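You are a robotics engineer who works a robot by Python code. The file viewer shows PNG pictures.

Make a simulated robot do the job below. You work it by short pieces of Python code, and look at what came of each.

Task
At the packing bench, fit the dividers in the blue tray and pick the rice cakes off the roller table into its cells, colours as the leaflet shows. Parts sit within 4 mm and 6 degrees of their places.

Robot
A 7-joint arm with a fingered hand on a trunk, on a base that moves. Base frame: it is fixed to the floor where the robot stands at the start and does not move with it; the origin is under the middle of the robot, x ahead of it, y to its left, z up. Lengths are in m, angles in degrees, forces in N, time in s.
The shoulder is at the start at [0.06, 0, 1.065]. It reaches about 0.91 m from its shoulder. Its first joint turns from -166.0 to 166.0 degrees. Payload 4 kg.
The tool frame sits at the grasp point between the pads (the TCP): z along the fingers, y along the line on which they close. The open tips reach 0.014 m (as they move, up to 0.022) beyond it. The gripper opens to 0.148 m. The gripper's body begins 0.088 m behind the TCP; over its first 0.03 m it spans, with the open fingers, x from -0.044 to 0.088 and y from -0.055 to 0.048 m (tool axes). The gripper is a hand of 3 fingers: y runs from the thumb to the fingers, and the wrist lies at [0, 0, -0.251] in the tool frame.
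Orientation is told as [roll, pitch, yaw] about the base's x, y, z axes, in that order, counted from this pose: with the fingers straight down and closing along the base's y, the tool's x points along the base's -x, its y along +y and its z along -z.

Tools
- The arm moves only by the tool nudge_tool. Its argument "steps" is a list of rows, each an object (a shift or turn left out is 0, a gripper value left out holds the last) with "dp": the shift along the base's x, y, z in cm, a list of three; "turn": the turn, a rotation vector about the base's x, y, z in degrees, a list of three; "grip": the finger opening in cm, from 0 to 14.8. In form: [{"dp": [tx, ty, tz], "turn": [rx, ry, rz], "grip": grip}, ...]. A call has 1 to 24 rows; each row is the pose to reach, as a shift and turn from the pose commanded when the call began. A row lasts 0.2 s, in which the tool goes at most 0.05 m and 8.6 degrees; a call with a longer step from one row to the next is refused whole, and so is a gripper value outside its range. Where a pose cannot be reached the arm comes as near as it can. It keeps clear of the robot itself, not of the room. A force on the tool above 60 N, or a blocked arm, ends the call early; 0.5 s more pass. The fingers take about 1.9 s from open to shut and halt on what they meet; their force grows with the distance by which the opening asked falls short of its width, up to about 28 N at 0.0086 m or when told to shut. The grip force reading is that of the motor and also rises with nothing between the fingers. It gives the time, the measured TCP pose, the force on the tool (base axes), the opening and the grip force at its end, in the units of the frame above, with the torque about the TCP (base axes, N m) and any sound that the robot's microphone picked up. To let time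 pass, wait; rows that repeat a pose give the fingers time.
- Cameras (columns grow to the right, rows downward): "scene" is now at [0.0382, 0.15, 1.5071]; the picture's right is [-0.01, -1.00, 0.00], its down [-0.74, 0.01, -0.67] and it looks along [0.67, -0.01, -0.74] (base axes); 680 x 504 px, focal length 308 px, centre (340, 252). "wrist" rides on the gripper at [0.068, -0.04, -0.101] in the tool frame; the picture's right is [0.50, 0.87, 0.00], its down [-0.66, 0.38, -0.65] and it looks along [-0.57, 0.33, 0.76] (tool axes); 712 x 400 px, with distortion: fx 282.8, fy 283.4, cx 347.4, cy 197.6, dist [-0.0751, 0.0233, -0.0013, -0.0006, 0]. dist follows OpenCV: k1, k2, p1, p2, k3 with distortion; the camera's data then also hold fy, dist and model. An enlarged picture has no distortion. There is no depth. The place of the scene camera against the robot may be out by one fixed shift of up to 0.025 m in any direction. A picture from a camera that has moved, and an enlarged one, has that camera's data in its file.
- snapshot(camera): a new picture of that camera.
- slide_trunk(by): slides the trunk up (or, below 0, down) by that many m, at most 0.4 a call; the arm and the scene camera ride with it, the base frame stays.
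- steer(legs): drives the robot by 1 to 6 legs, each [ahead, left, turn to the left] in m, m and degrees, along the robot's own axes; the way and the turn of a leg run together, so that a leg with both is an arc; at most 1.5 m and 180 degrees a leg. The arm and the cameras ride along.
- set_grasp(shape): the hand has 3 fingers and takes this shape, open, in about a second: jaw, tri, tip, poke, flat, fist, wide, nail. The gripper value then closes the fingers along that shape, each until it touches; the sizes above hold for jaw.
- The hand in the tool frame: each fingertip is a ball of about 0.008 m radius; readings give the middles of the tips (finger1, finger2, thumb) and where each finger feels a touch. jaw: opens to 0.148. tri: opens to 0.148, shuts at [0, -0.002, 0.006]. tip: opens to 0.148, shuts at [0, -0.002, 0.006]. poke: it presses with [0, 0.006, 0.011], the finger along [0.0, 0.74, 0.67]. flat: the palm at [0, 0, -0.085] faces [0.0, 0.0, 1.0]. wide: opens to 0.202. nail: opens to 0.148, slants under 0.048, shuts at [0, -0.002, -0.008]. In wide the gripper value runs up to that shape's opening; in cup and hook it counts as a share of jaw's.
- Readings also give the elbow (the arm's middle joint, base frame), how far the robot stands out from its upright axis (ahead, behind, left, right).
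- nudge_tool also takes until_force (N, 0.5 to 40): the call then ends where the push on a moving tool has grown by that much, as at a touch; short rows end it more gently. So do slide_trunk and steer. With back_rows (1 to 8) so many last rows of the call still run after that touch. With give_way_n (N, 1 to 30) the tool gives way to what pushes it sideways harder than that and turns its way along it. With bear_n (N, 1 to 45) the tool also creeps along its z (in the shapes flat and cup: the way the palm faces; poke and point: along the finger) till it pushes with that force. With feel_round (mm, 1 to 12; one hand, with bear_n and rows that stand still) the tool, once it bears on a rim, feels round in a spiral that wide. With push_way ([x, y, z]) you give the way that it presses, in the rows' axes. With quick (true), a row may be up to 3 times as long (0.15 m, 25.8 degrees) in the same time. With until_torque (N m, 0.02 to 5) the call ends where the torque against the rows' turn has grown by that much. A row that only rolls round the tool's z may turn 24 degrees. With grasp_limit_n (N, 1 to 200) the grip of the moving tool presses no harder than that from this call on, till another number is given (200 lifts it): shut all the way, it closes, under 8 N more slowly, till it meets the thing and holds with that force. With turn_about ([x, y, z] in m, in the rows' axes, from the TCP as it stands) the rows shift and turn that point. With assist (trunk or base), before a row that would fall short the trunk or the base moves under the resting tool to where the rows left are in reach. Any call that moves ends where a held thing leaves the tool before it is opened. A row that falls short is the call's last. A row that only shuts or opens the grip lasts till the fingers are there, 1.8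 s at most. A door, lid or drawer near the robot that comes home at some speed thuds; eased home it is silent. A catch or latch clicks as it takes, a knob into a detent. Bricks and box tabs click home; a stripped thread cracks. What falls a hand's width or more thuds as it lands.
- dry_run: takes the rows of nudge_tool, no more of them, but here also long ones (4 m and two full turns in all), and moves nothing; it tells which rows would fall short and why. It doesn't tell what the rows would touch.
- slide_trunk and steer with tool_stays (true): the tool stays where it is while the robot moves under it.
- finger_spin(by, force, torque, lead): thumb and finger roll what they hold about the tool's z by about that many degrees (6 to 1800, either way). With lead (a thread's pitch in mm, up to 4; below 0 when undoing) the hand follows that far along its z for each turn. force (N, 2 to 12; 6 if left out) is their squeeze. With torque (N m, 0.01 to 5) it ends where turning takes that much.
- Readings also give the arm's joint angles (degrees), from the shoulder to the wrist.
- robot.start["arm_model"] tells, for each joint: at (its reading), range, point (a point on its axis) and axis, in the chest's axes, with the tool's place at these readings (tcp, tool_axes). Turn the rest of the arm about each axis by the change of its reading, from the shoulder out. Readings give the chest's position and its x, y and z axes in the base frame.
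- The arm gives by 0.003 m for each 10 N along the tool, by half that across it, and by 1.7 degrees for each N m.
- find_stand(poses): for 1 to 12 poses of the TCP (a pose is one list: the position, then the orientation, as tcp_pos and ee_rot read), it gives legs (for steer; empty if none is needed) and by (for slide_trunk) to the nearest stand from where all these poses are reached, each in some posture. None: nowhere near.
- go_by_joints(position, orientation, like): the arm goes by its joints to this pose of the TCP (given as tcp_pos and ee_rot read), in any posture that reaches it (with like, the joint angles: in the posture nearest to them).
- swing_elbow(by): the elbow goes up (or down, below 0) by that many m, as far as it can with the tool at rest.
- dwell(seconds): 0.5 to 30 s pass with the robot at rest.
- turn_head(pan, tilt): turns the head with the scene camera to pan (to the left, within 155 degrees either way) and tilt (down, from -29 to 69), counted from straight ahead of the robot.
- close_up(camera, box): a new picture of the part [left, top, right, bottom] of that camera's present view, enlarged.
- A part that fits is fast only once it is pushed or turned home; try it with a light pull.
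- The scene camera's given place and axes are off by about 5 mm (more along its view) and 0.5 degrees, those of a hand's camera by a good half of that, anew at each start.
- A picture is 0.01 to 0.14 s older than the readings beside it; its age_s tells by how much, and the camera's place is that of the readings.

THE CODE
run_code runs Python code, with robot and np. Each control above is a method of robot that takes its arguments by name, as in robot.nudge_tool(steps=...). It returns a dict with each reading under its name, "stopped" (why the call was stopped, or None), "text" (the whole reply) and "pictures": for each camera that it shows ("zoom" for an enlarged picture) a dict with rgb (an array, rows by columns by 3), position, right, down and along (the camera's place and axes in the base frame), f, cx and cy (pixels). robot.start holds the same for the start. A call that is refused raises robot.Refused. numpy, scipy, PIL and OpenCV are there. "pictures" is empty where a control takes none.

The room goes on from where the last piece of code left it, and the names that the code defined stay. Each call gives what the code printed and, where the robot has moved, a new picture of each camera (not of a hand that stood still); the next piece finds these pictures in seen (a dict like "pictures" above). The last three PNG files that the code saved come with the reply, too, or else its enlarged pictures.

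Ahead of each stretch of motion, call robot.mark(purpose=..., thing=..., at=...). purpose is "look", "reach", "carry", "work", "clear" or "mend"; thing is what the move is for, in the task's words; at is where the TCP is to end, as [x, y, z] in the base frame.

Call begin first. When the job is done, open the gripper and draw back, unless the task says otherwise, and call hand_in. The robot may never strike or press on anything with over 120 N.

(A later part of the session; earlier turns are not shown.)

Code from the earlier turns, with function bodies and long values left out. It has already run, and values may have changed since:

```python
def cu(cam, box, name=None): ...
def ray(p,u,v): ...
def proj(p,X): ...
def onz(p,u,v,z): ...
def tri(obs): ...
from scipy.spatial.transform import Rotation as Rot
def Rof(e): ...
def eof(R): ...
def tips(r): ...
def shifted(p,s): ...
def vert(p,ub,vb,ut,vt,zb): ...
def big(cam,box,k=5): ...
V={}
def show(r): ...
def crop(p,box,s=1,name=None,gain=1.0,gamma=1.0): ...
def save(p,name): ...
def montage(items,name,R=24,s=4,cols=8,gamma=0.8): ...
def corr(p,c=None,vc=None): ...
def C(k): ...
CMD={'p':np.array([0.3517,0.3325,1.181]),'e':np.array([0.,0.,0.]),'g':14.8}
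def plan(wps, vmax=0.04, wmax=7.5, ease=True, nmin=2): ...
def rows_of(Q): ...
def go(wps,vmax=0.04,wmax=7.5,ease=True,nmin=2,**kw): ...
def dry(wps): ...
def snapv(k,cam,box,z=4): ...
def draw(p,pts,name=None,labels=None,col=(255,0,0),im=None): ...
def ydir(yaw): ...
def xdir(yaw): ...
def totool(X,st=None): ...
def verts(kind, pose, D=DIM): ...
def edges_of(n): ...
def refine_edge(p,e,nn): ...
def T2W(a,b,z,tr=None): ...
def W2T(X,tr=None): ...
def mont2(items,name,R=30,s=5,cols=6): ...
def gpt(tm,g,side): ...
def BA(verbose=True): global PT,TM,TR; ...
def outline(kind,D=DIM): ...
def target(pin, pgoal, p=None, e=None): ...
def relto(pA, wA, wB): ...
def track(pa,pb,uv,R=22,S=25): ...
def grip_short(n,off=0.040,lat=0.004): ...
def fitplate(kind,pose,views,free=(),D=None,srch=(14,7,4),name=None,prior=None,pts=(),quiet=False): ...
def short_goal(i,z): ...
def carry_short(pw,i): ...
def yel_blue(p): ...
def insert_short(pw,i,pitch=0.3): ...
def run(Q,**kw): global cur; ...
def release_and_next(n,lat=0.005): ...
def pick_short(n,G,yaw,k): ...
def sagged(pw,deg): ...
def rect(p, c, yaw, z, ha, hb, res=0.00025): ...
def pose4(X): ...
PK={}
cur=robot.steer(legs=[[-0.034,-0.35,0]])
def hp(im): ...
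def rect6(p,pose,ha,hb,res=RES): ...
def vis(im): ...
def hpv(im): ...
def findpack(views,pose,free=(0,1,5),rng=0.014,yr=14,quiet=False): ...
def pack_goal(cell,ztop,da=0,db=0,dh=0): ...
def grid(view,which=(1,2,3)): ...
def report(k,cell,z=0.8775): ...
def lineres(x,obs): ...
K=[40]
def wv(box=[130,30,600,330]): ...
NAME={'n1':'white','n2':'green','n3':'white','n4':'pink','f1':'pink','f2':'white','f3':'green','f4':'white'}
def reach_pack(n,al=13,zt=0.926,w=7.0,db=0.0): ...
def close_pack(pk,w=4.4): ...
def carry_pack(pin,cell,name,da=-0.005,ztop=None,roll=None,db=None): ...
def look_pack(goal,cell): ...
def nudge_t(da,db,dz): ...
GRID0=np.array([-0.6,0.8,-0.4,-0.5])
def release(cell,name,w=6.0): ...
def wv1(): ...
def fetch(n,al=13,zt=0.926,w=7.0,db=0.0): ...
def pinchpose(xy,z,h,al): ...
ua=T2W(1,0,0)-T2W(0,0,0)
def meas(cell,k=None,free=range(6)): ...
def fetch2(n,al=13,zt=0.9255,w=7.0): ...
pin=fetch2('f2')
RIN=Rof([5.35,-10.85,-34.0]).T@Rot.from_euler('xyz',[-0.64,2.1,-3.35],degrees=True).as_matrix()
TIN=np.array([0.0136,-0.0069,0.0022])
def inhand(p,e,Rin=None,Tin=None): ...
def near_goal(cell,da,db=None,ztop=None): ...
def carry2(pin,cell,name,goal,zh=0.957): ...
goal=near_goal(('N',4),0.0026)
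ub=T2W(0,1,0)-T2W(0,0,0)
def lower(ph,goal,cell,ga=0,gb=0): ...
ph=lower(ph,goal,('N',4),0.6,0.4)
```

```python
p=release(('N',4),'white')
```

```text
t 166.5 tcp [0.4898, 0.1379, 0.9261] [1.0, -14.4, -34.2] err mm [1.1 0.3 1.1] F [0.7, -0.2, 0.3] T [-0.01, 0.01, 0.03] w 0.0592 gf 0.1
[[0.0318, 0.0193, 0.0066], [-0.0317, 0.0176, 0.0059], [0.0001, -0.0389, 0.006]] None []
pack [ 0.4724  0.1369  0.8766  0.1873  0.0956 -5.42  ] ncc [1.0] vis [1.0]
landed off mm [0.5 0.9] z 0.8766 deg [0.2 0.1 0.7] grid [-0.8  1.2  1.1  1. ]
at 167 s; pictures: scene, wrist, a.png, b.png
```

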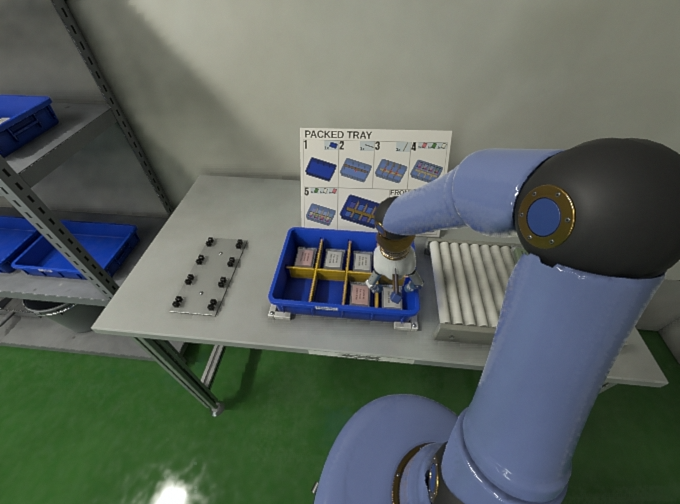

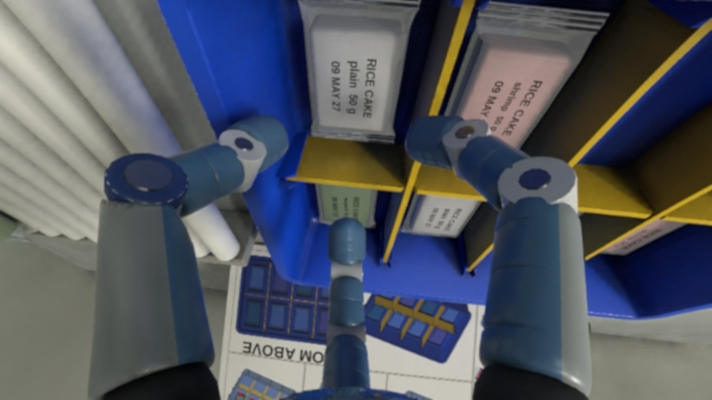

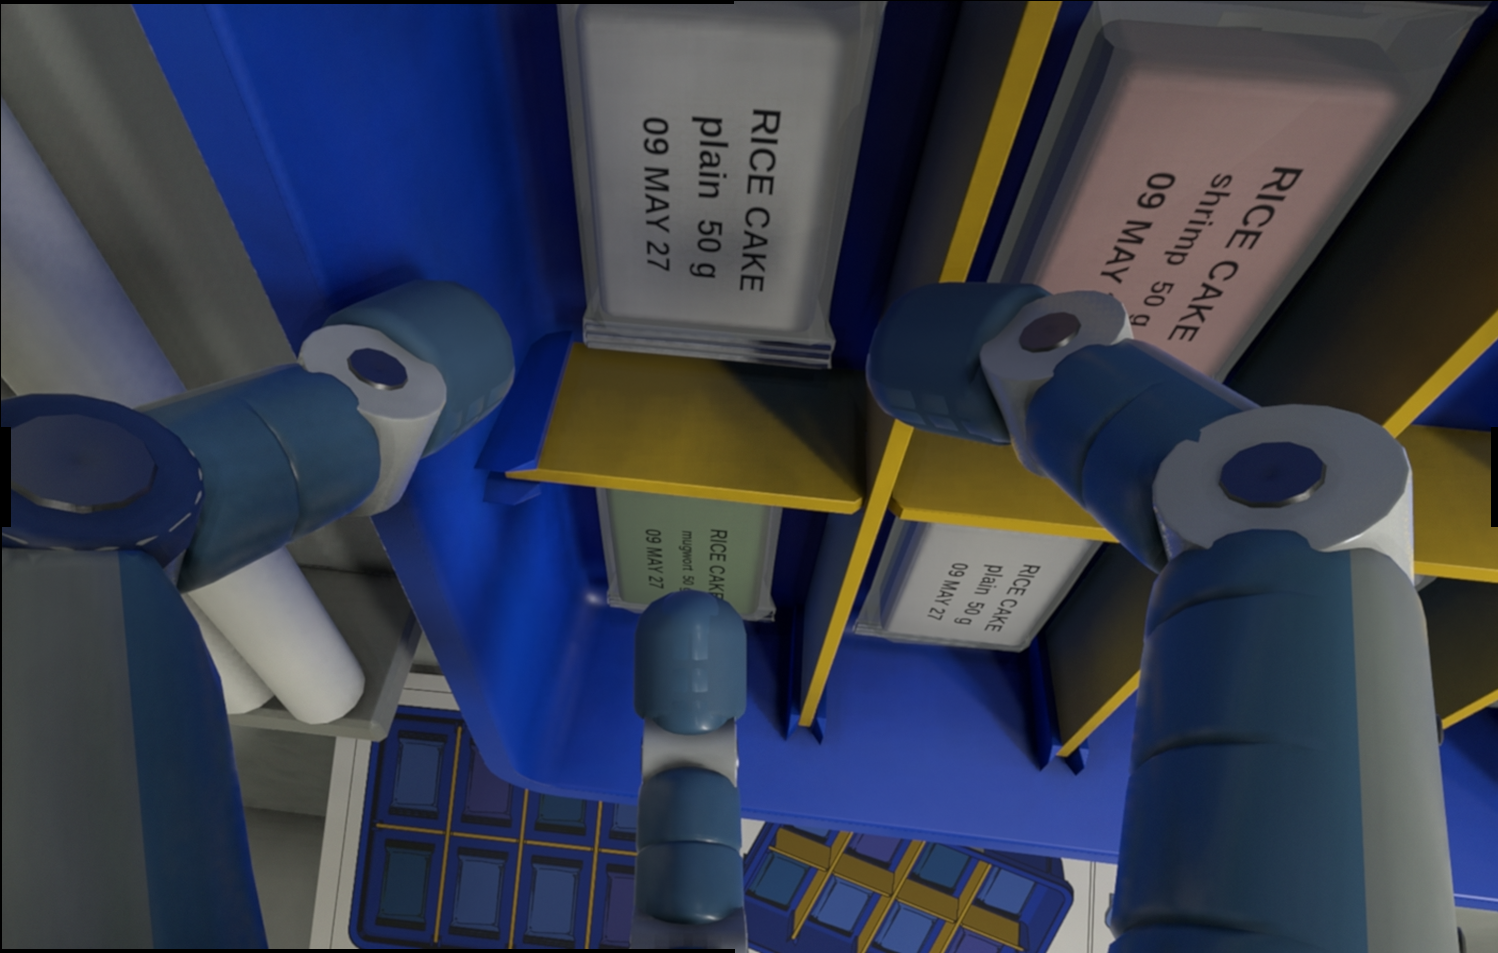

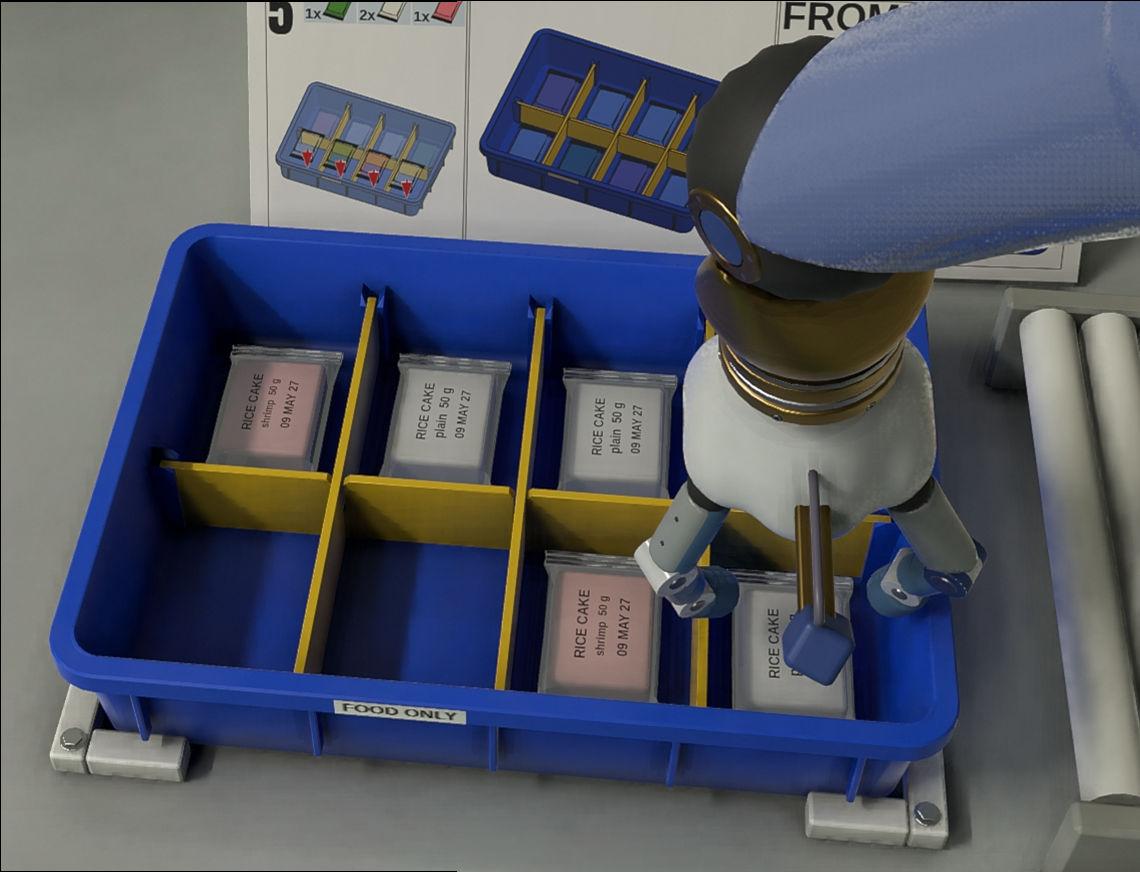

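```python
pin=fetch2('f3')
import shutil; shutil.copy('a.png','c.png')
goal=near_goal(('N',2),0.0019)
ph,g=carry2(pin,('N',2),'green',goal,zh=0.955)
```

```text
t 169.9 tcp [0.5728, -0.2118, 0.9363] [6.5, -11.5, -41.2] err mm [ 0.4 -0.8  0.9] F [-0.7, 0.4, 0.0] T [-0.03, -0.02, 0.03] w 0.07 gf 0.0
t 171.0 tcp [0.5729, -0.2117, 0.9363] [6.5, -11.5, -41.2] err mm [ 0.5 -0.7  0.9] F [0.1, 0.7, 0.6] T [-0.03, 0.02, 0.01] w 0.0513 gf 10.1
[[0.0265, 0.0197, 0.0041], [-0.0183, 0.0097, 0.0023], [0.0007, -0.0334, 0.0056]] [[0.0242, 0.0146, 0.007], None, [0.0028, -0.0303, 0.0066]]
pack [  0.5612  -0.2081   0.9336   1.7154   0.0426 -14.8448] ncc [0.99] vis [1.0]
in tool [[ 0.0115 -0.005  -0.0001]] dyaw -3.944821741909923
pred [  0.5585  -0.2074   0.9298   0.2051   1.1501 -10.6378] meas [  0.5612  -0.2081   0.9336   1.7154   0.0426 -14.8448]
[0.5041 0.2916 0.9139] [  5.9094 -11.4002 -35.6487]
t 174.7 tcp [0.5031, 0.2903, 0.9547] [5.9, -11.7, -35.7] err mm [-1.  -1.3 -0.3] F [-0.4, 0.8, 0.2] T [-0.05, 0.01, -0.01] w 0.0491 gf 9.2
[[0.0274, 0.0132, 0.0083], None, [0.0029, -0.0302, 0.0083]]
pack [ 0.4896  0.2932  0.9497 -0.3754  1.5185 -5.6564] ncc [0.99] vis [1.0]
in tool [[ 0.0134 -0.0057  0.0017]] off goal mm [-1.1 -0.4 40.2] [-0.4  0.5  0.5] grid [-0.5  0.5  0.4  0.1]
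at 175 s; pictures: scene, wrist, c.png, a.png
```

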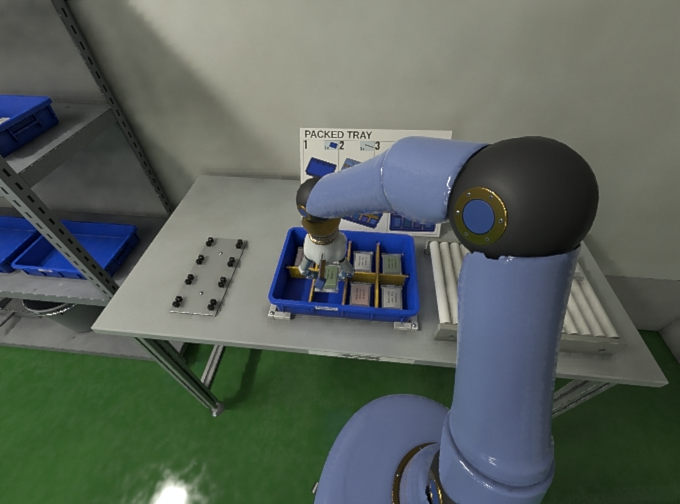

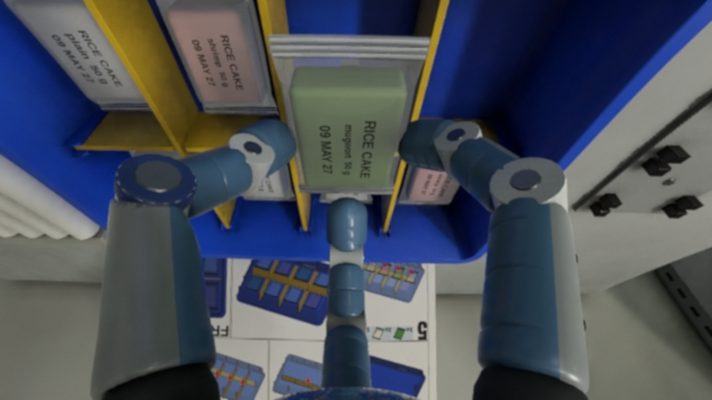

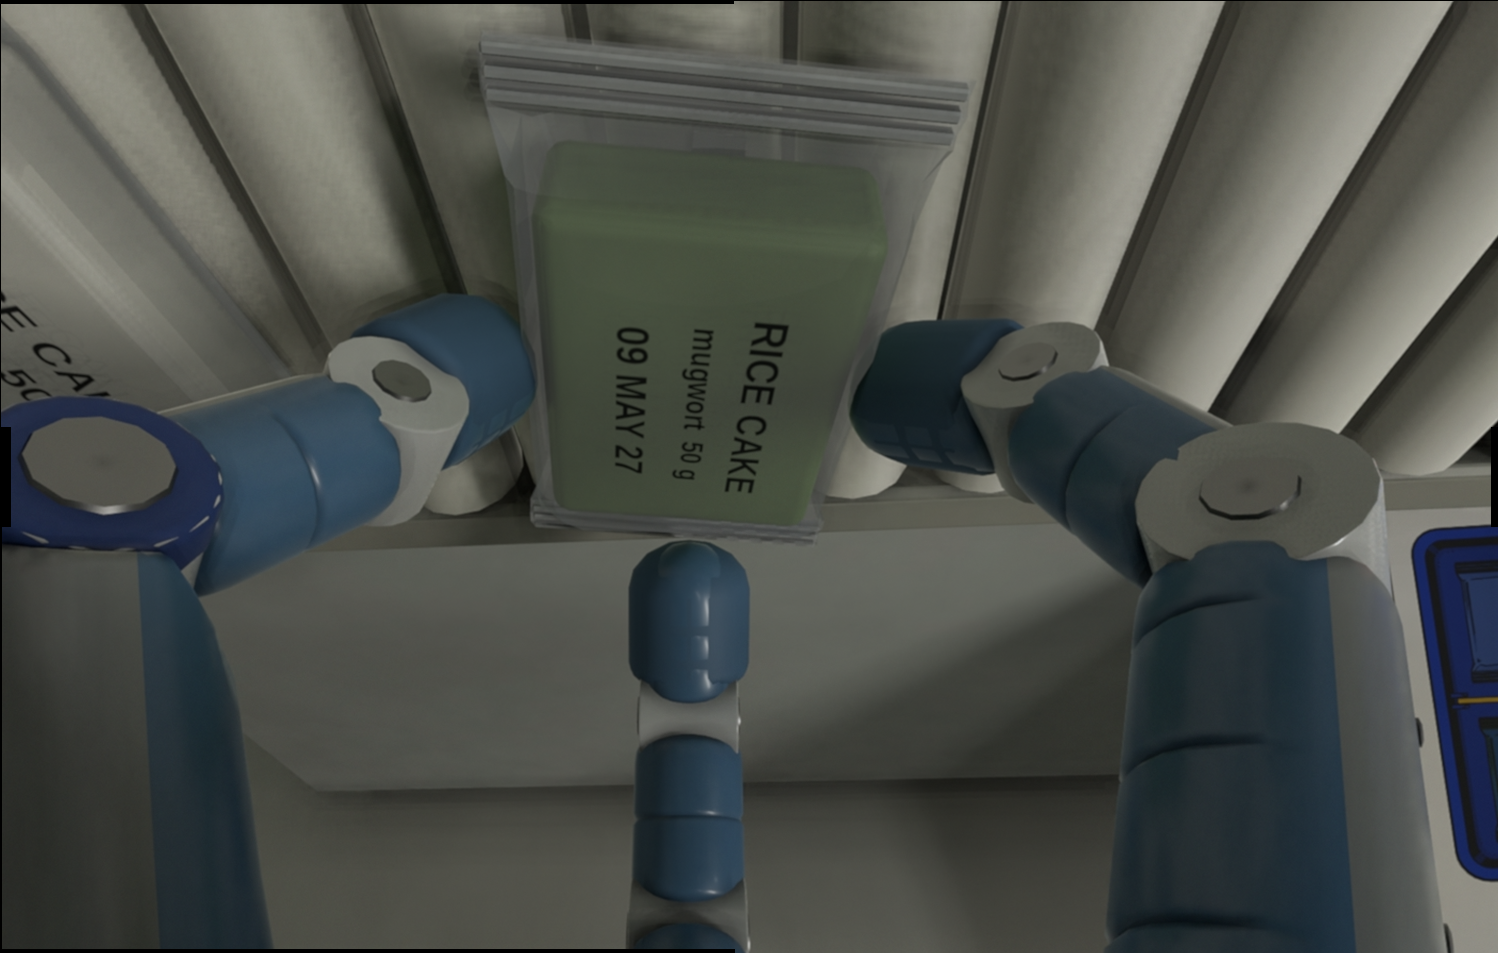

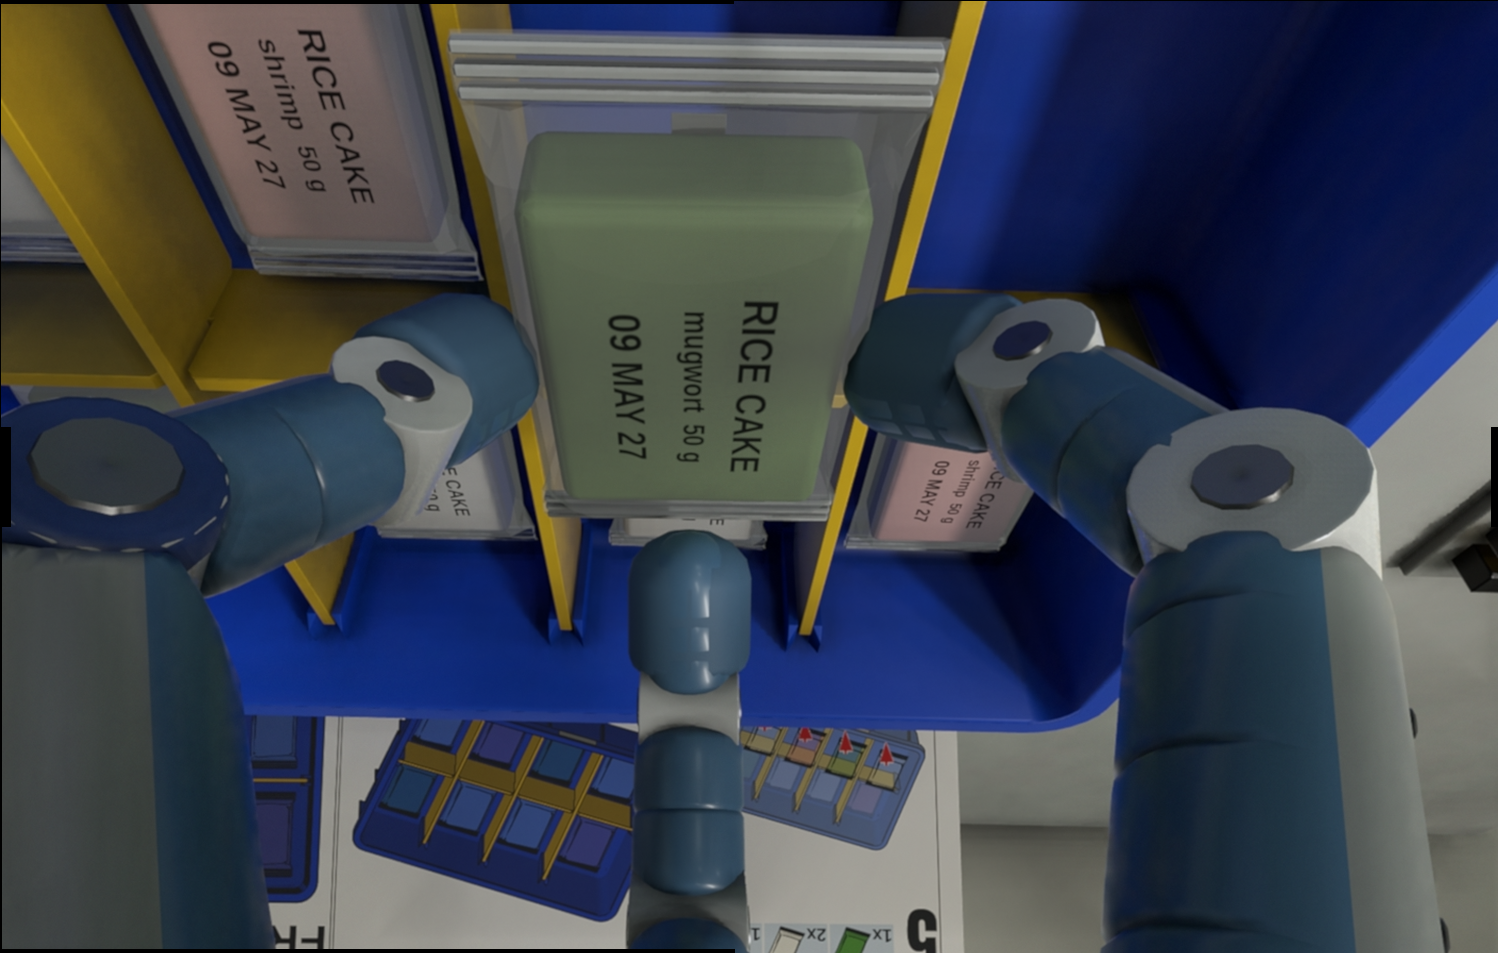

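```python
ph=lower(ph,goal,('N',2),-0.5,0.3)
gr=grid(C('W%d'%K[0]))-GRID0
off=(W2T(ph[:3])-W2T(goal[:3]))[:2]*1000-np.array([gr[0],0.5*(gr[1]+gr[2])]); print('rel',off)
if np.abs(off).max()<1.5 and not cur['stopped']: p=release(('N',2),'green')
```

```text
[ 0.0001  0.     -0.0403] [ 0.  0. -0.]
t 175.7 tcp [0.5037, 0.2926, 0.9161] [6.0, -11.7, -35.5] err mm [-0.5  1.   1.4] F [1.4, -0.3, -0.6] T [0.01, -0.02, 0.01] w 0.0491 gf 9.8
[[0.028, 0.0133, 0.0095], None, [0.0025, -0.0296, 0.0075]] [array([-0.0578,  0.0692,  0.9061]), array([-0.023 ,  0.0403,  0.9187]), array([-0.0563,  0.01  ,  0.9075])]
pack [ 0.49    0.2941  0.9121 -0.3309  1.5242 -5.5715] ncc [0.99] vis [1.0]
in tool [[ 0.0126 -0.0068  0.0007]] off goal mm [-0.8  0.5  2.6] [-0.3  0.5  0.6] grid [ 0.9  1.7 -0.9 -2.1]
rel [-2.2675  0.3404]
at 176 s; pictures: scene, wrist, a.png
```

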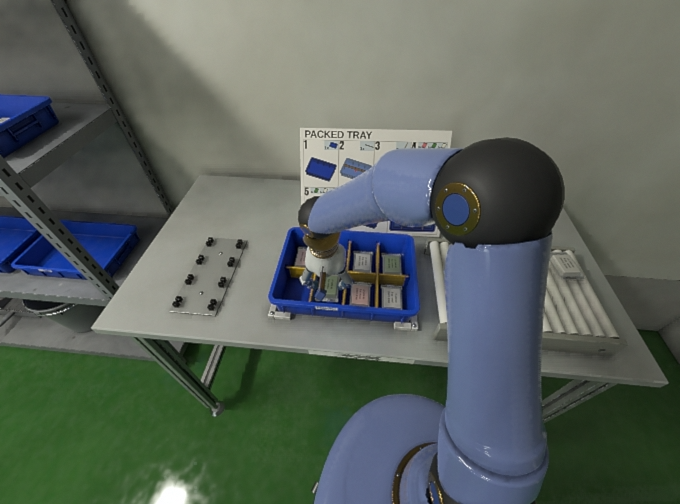

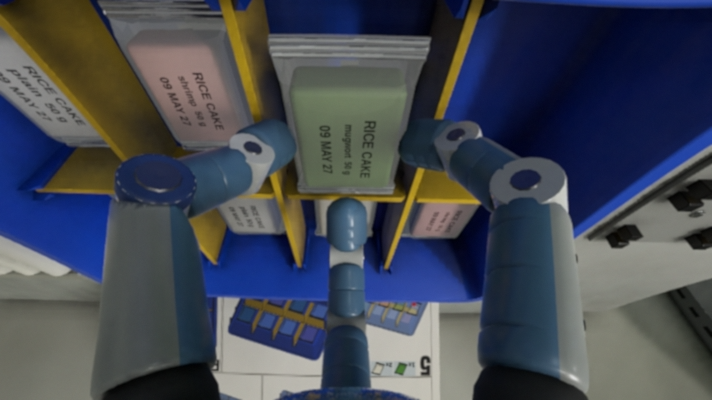

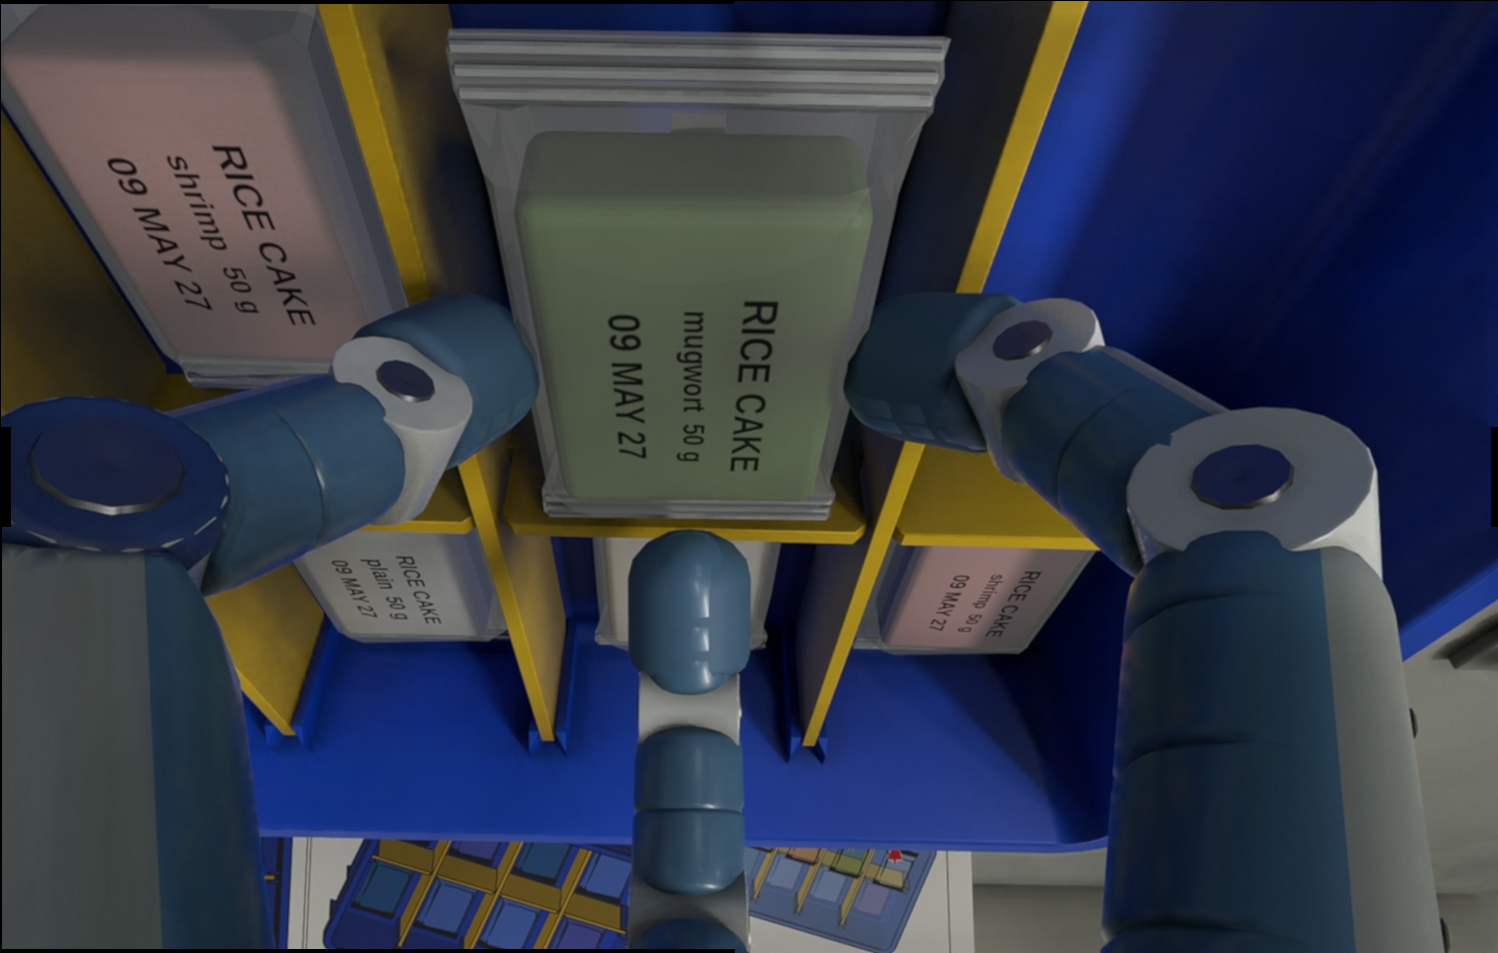

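```python
nudge_t(0.0013,0,-0.0015)
p=release(('N',2),'green')
```

```text
t 176.3 tcp [0.5064, 0.2922, 0.9143] [6.0, -11.6, -35.5] err mm [0.9 0.7 1.1] F [-0.6, -0.3, -0.9] T [0.03, -0.01, 0.0] w 0.0493 gf 10.5
t 177.4 tcp [0.5064, 0.2922, 0.9147] [6.0, -11.7, -35.5] err mm [0.9 0.7 1.5] F [0.5, -0.1, 0.2] T [0.0, -0.01, 0.02] w 0.0588 gf 0.1
[[0.0336, 0.0189, 0.0061], [-0.0312, 0.0185, 0.0059], [-0.0001, -0.0379, 0.006]] None []
pack [ 0.4899  0.2954  0.8759  0.2183 -0.0099 -4.9828] ncc [0.99] vis [1.0]
landed off mm [0.9 1.8] z 0.8759 deg [ 0.2 -0.   1.2] grid [-0.8  0.9  1.2  1.4]
at 177 s; pictures: scene, wrist, a.png, b.png
```

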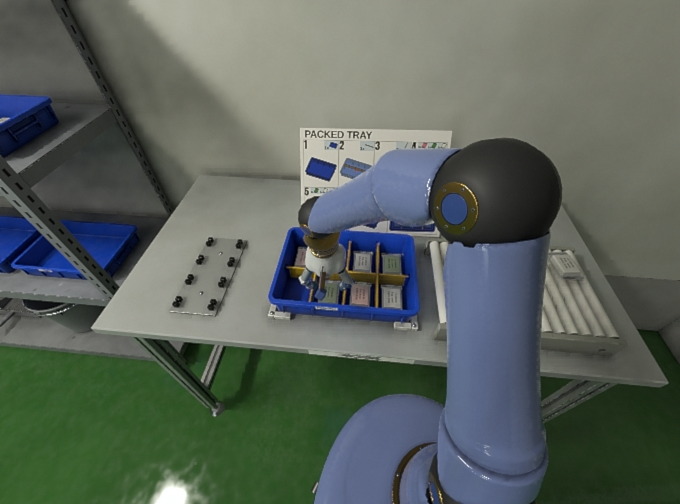

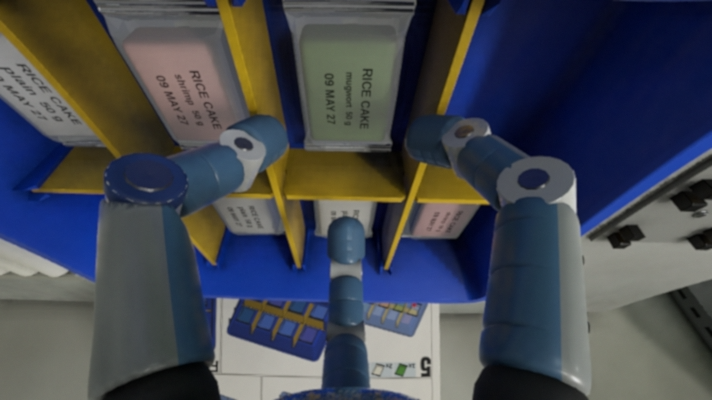

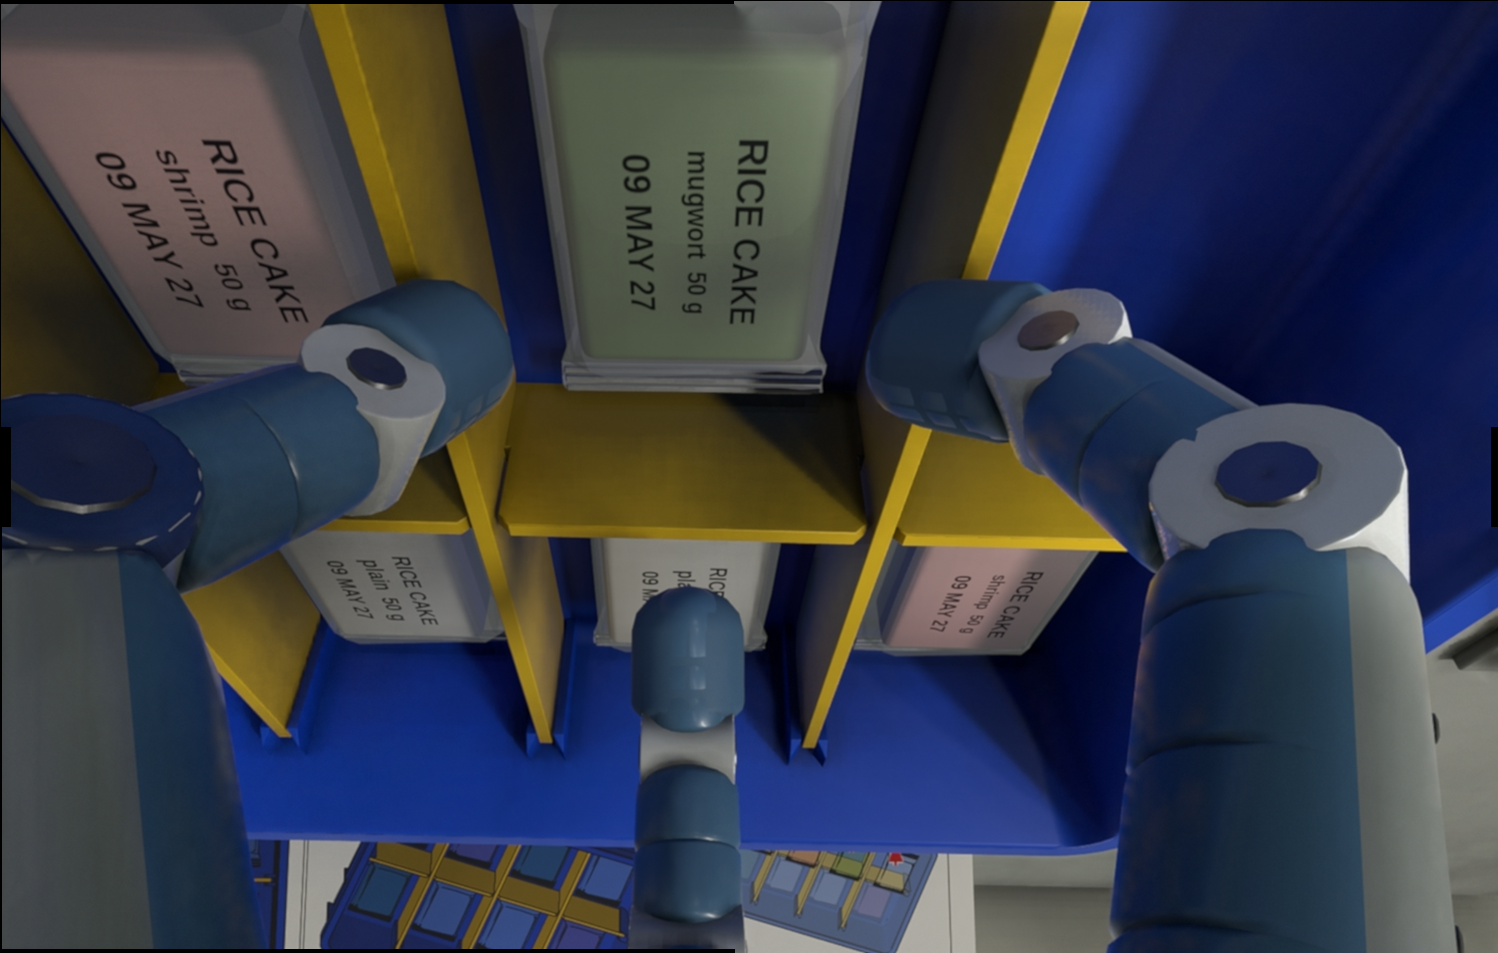

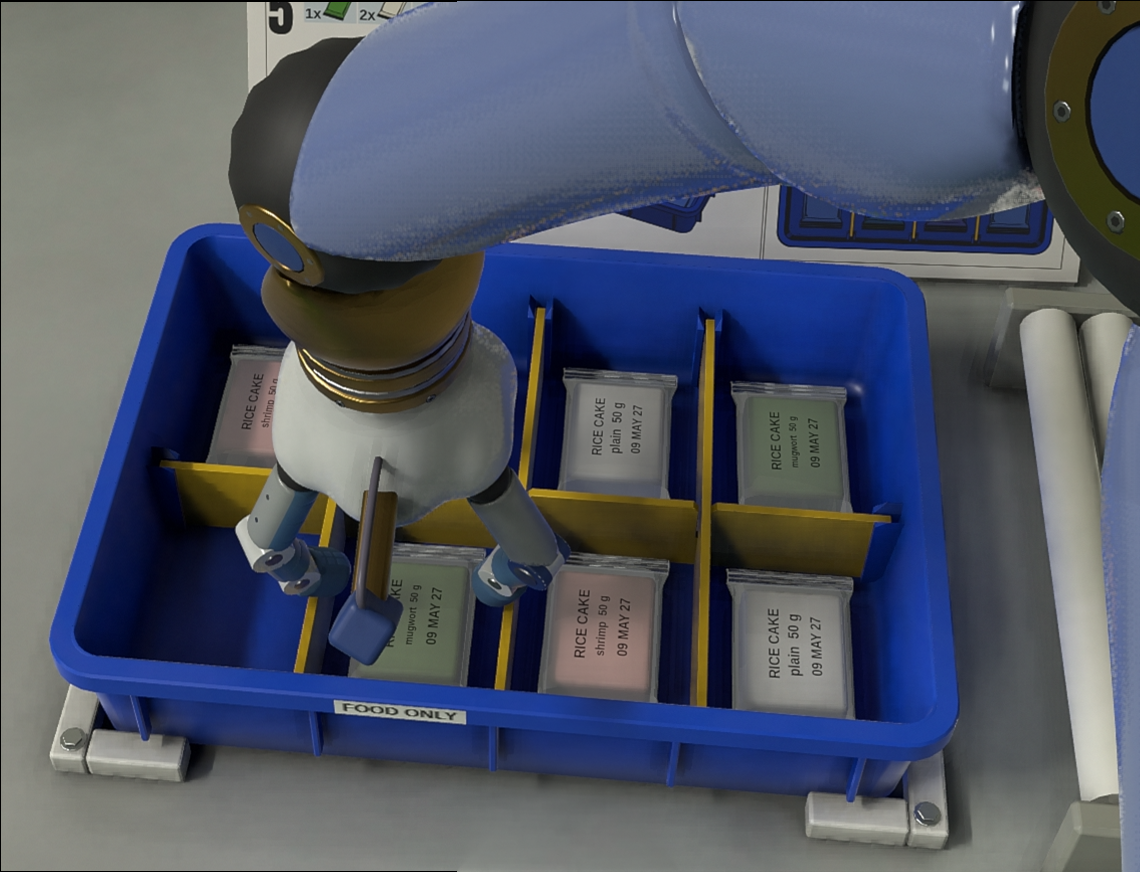

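```python
snapv('Sr','scene',[520,225,620,300],6); save(V['Sr'],'a.png')
q=findpack([C('Sr')],[*PK['f4'][:2],0.9318,0,0,PK['f4'][2]],rng=0.01,yr=6); print(PK['f4'])
```

```text
pack [ 0.5345 -0.299   0.9318  0.      0.      0.8737] ncc [0.98] vis [1.0]
[ 0.5336 -0.2985  0.85  ]
at 177 s; pictures: a.png
```

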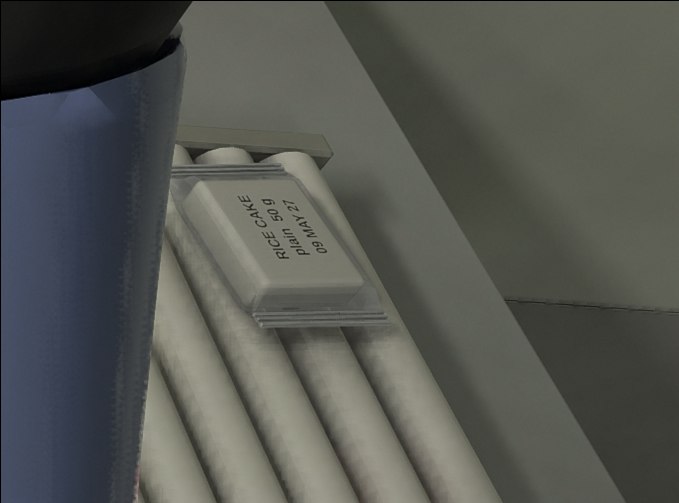

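```python
pin=fetch2('f4')
shutil.copy('a.png','c.png')
snapv('Sx','scene',[260,190,450,335],6); save(V['Sx'],'b.png')
for cell in [('N',2),('N',3),('N',4)]: report('Sx',cell,0.877)
goal=near_goal(('N',1),0.0022)
ph,g=carry2(pin,('N',1),'white',goal,zh=0.957)
```

```text
t 181.7 tcp [0.55, -0.2971, 0.9355] [6.5, -11.4, -29.9] err mm [0.2 1.2 0.1] F [0.1, 0.5, -0.4] T [-0.01, 0.02, 0.02] w 0.0693 gf 0.1
t 182.8 tcp [0.55, -0.2971, 0.9357] [6.5, -11.4, -29.9] err mm [0.2 1.2 0.3] F [-0.6, -0.6, 0.3] T [-0.02, -0.04, -0.01] w 0.0515 gf 9.7
[[0.0262, 0.0198, 0.0046], [-0.0184, 0.0114, 0.0023], [-0.0003, -0.0341, 0.0051]] [[0.0258, 0.016, 0.0086], [-0.0132, 0.0141, 0.0118], [0.0024, -0.0302, 0.0077]]
pack [ 0.5366 -0.2989  0.9327  1.2876  0.67   -2.9734] ncc [0.99] vis [1.0]
in tool [[ 0.0111 -0.0082 -0.0001]] dyaw -3.8234399803288723
pack [ 0.4897  0.2943  0.877   0.      0.     -5.0293] ncc [0.99] vis [1.0]
('N', 2) Sx off mm [0.8 0.6] deg 1.1
pack [ 0.4835  0.2151  0.877   0.      0.     -6.1971] ncc [0.99] vis [0.97]
('N', 3) Sx off mm [3.2 0.5] deg -0.1
pack [ 0.4732  0.1362  0.877   0.      0.     -5.4675] ncc [0.98] vis [1.0]
('N', 4) Sx off mm [1.3 0.3] deg 0.7
pred [ 0.5354 -0.2977  0.9298  0.2051  1.1501  1.1122] meas [ 0.5366 -0.2989  0.9327  1.2876  0.67   -2.9734]
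[0.5131 0.3677 0.9262] [ 11.388   -8.4908 -36.7473]
t 187.4 tcp [0.5126, 0.3675, 0.9568] [11.5, -8.4, -37.0] err mm [-0.5 -0.2 -0.2] F [0.6, -0.4, -0.6] T [-0.01, -0.01, -0.01] w 0.0501 gf 10.1
[[0.0282, 0.013, 0.0071], None, [0.0034, -0.0303, 0.0083]]
pack [ 0.4995  0.3694  0.9524  5.4907  1.4296 -4.588 ] ncc [0.99] vis [1.0]
in tool [[ 0.0121 -0.0068  0.0014]] off goal mm [ 0.4 -0.4 30.9] [-0.5  0.4  1.6] grid [-0.7  0.  -0.1 -0.9]
at 187 s; pictures: scene, wrist, c.png, b.png, a.png
```

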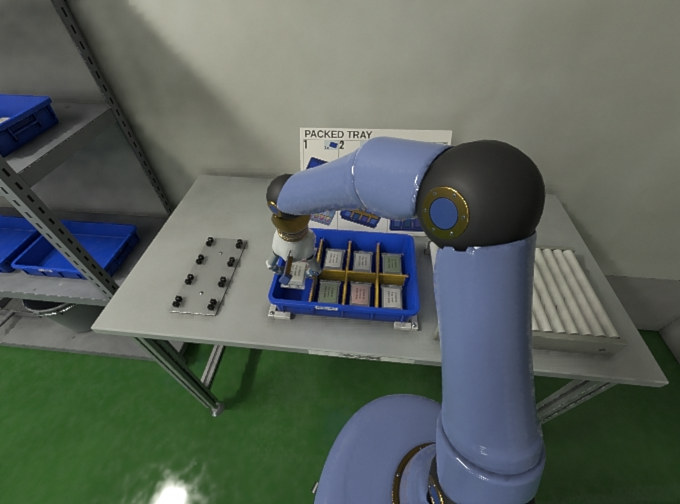

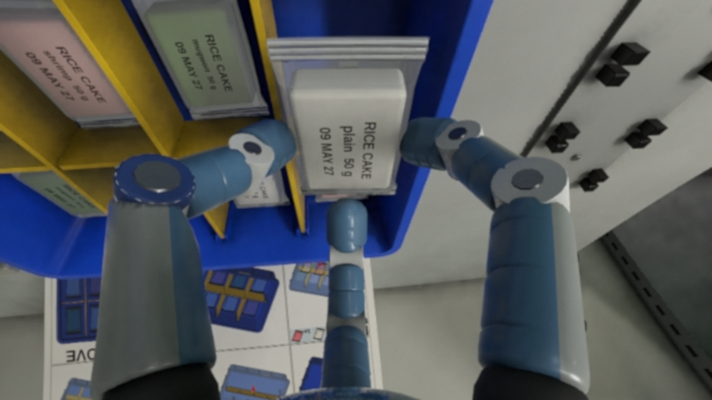

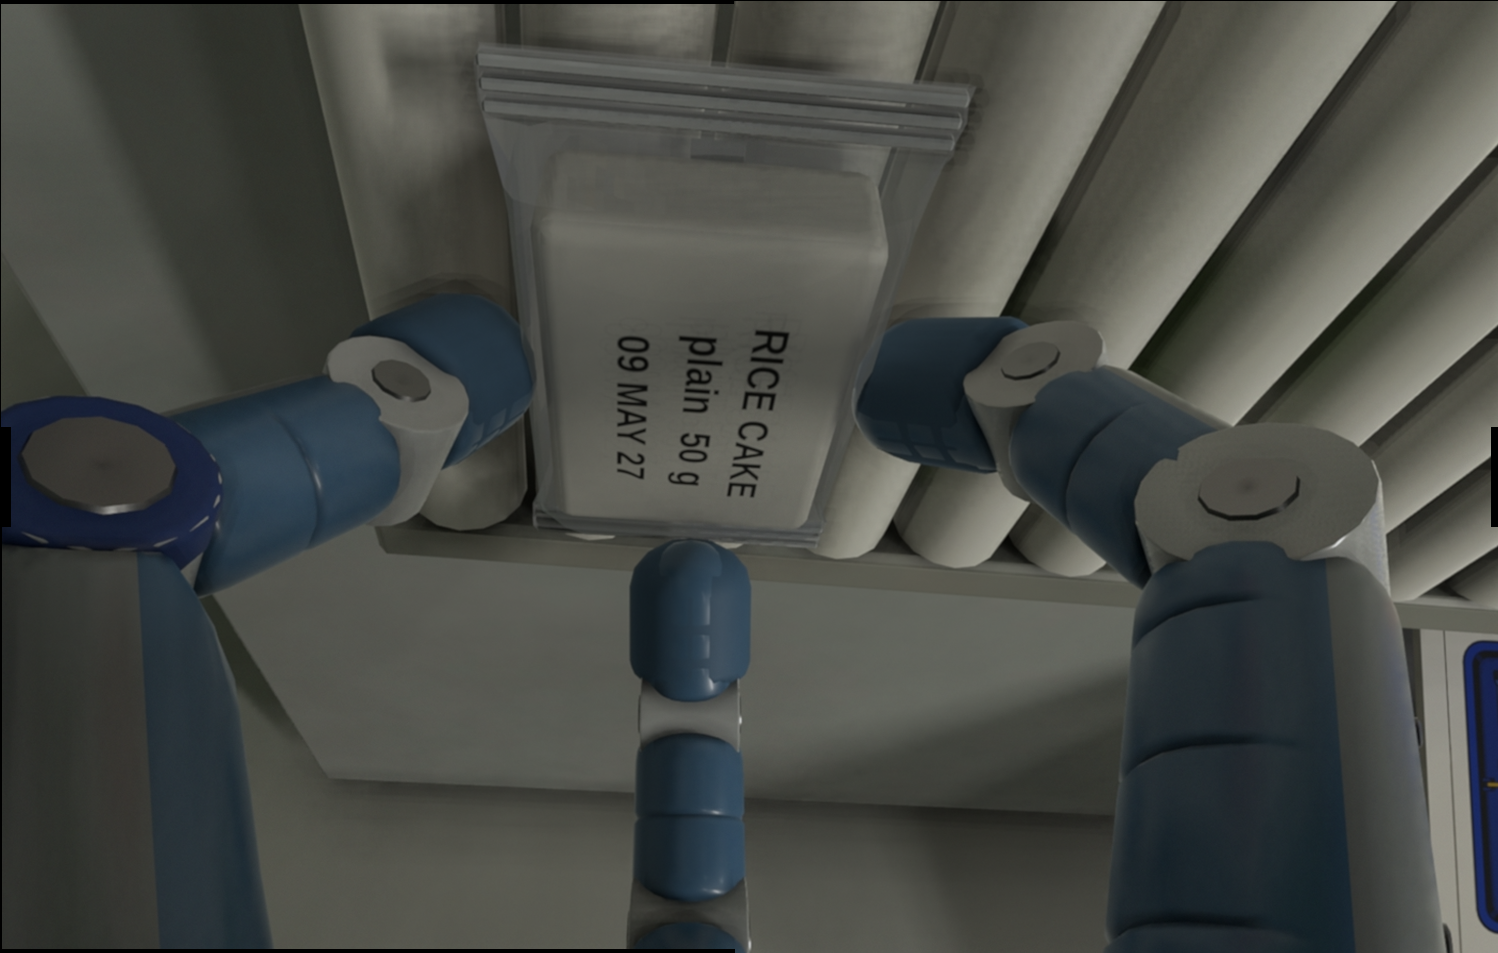

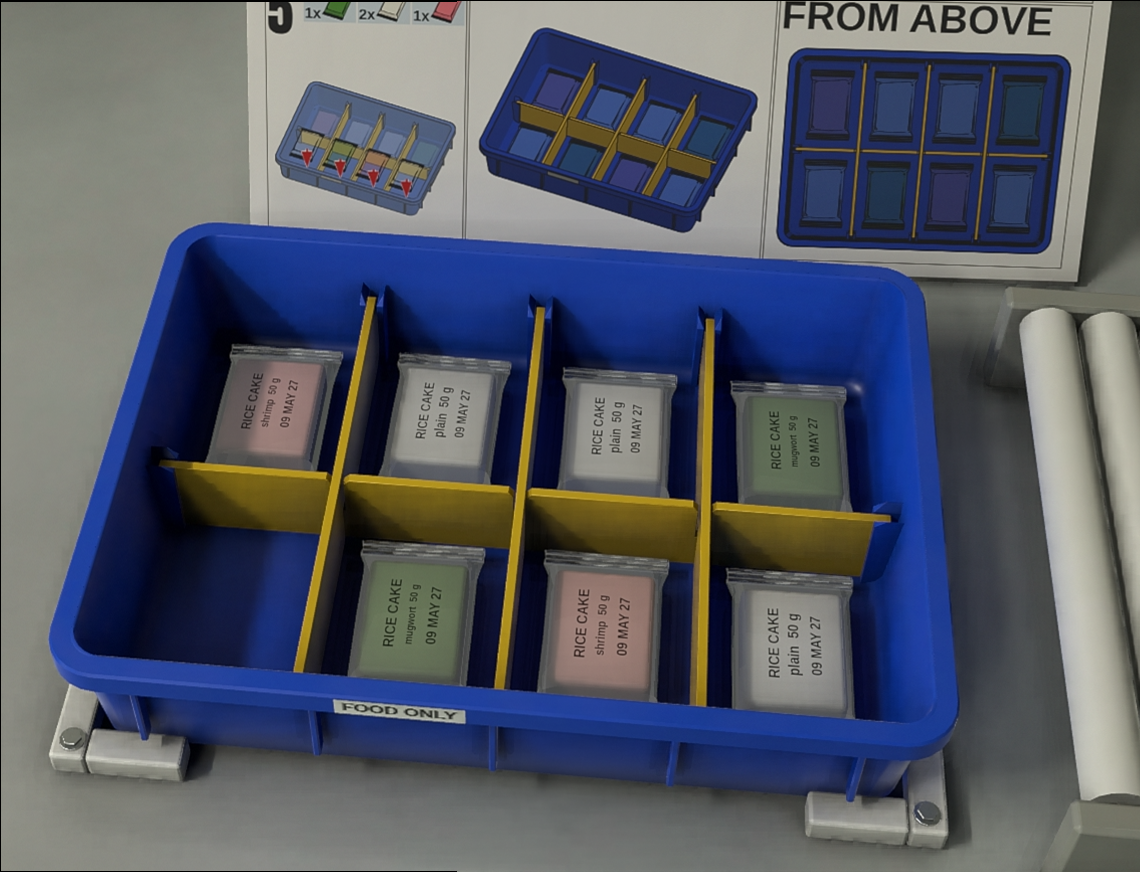

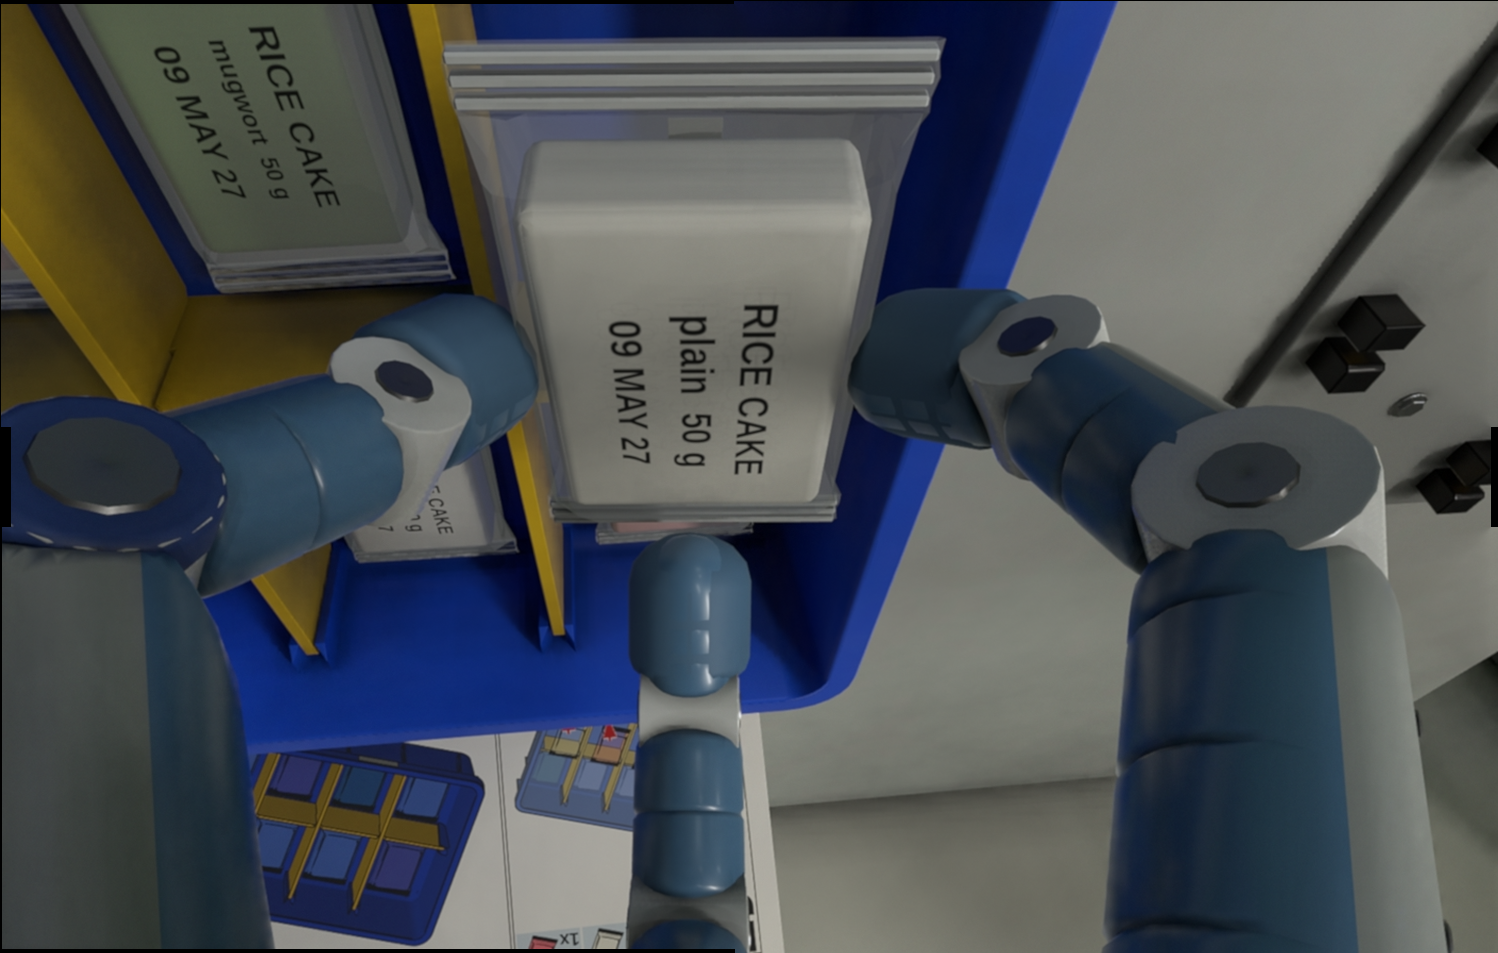

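```python
goal[5]-=0.5
ph=lower(ph,goal,('N',1),-0.5,0.0)
gr=grid(C('W%d'%K[0]))-GRID0
off=(W2T(ph[:3])-W2T(goal[:3]))[:2]*1000-np.array([0.5*gr[0],gr[1]]); print('rel',off)
if np.abs(off).max()<1.5 and not cur['stopped']: p=release(('N',1),'white')
```

```text
[-0.0011 -0.0001 -0.0309] [ 0.6672 -0.092  -2.1652]
t 188.4 tcp [0.5103, 0.3673, 0.925] [12.0, -8.7, -38.7] err mm [-1.6 -0.3 -1.1] F [-0.6, -0.3, -0.4] T [0.02, -0.01, 0.03] w 0.0501 gf 9.9
[[0.0279, 0.0126, 0.0076], None, [0.0022, -0.0304, 0.0081]] [array([-0.0571,  0.1456,  0.9183]), array([-0.0238,  0.115 ,  0.9276]), array([-0.0583,  0.0867,  0.9128])]
pack [ 0.4977  0.3713  0.9216  5.802   0.9785 -6.0267] ncc [0.99] vis [1.0]
in tool [[ 0.0127 -0.005   0.0005]] off goal mm [-1.7  1.2  0.1] [-0.2 -0.   0.6] grid [ 0.3  1.  -0.2  0. ]
rel [-2.1181  1.0478]
at 188 s; pictures: scene, wrist, a.png
```

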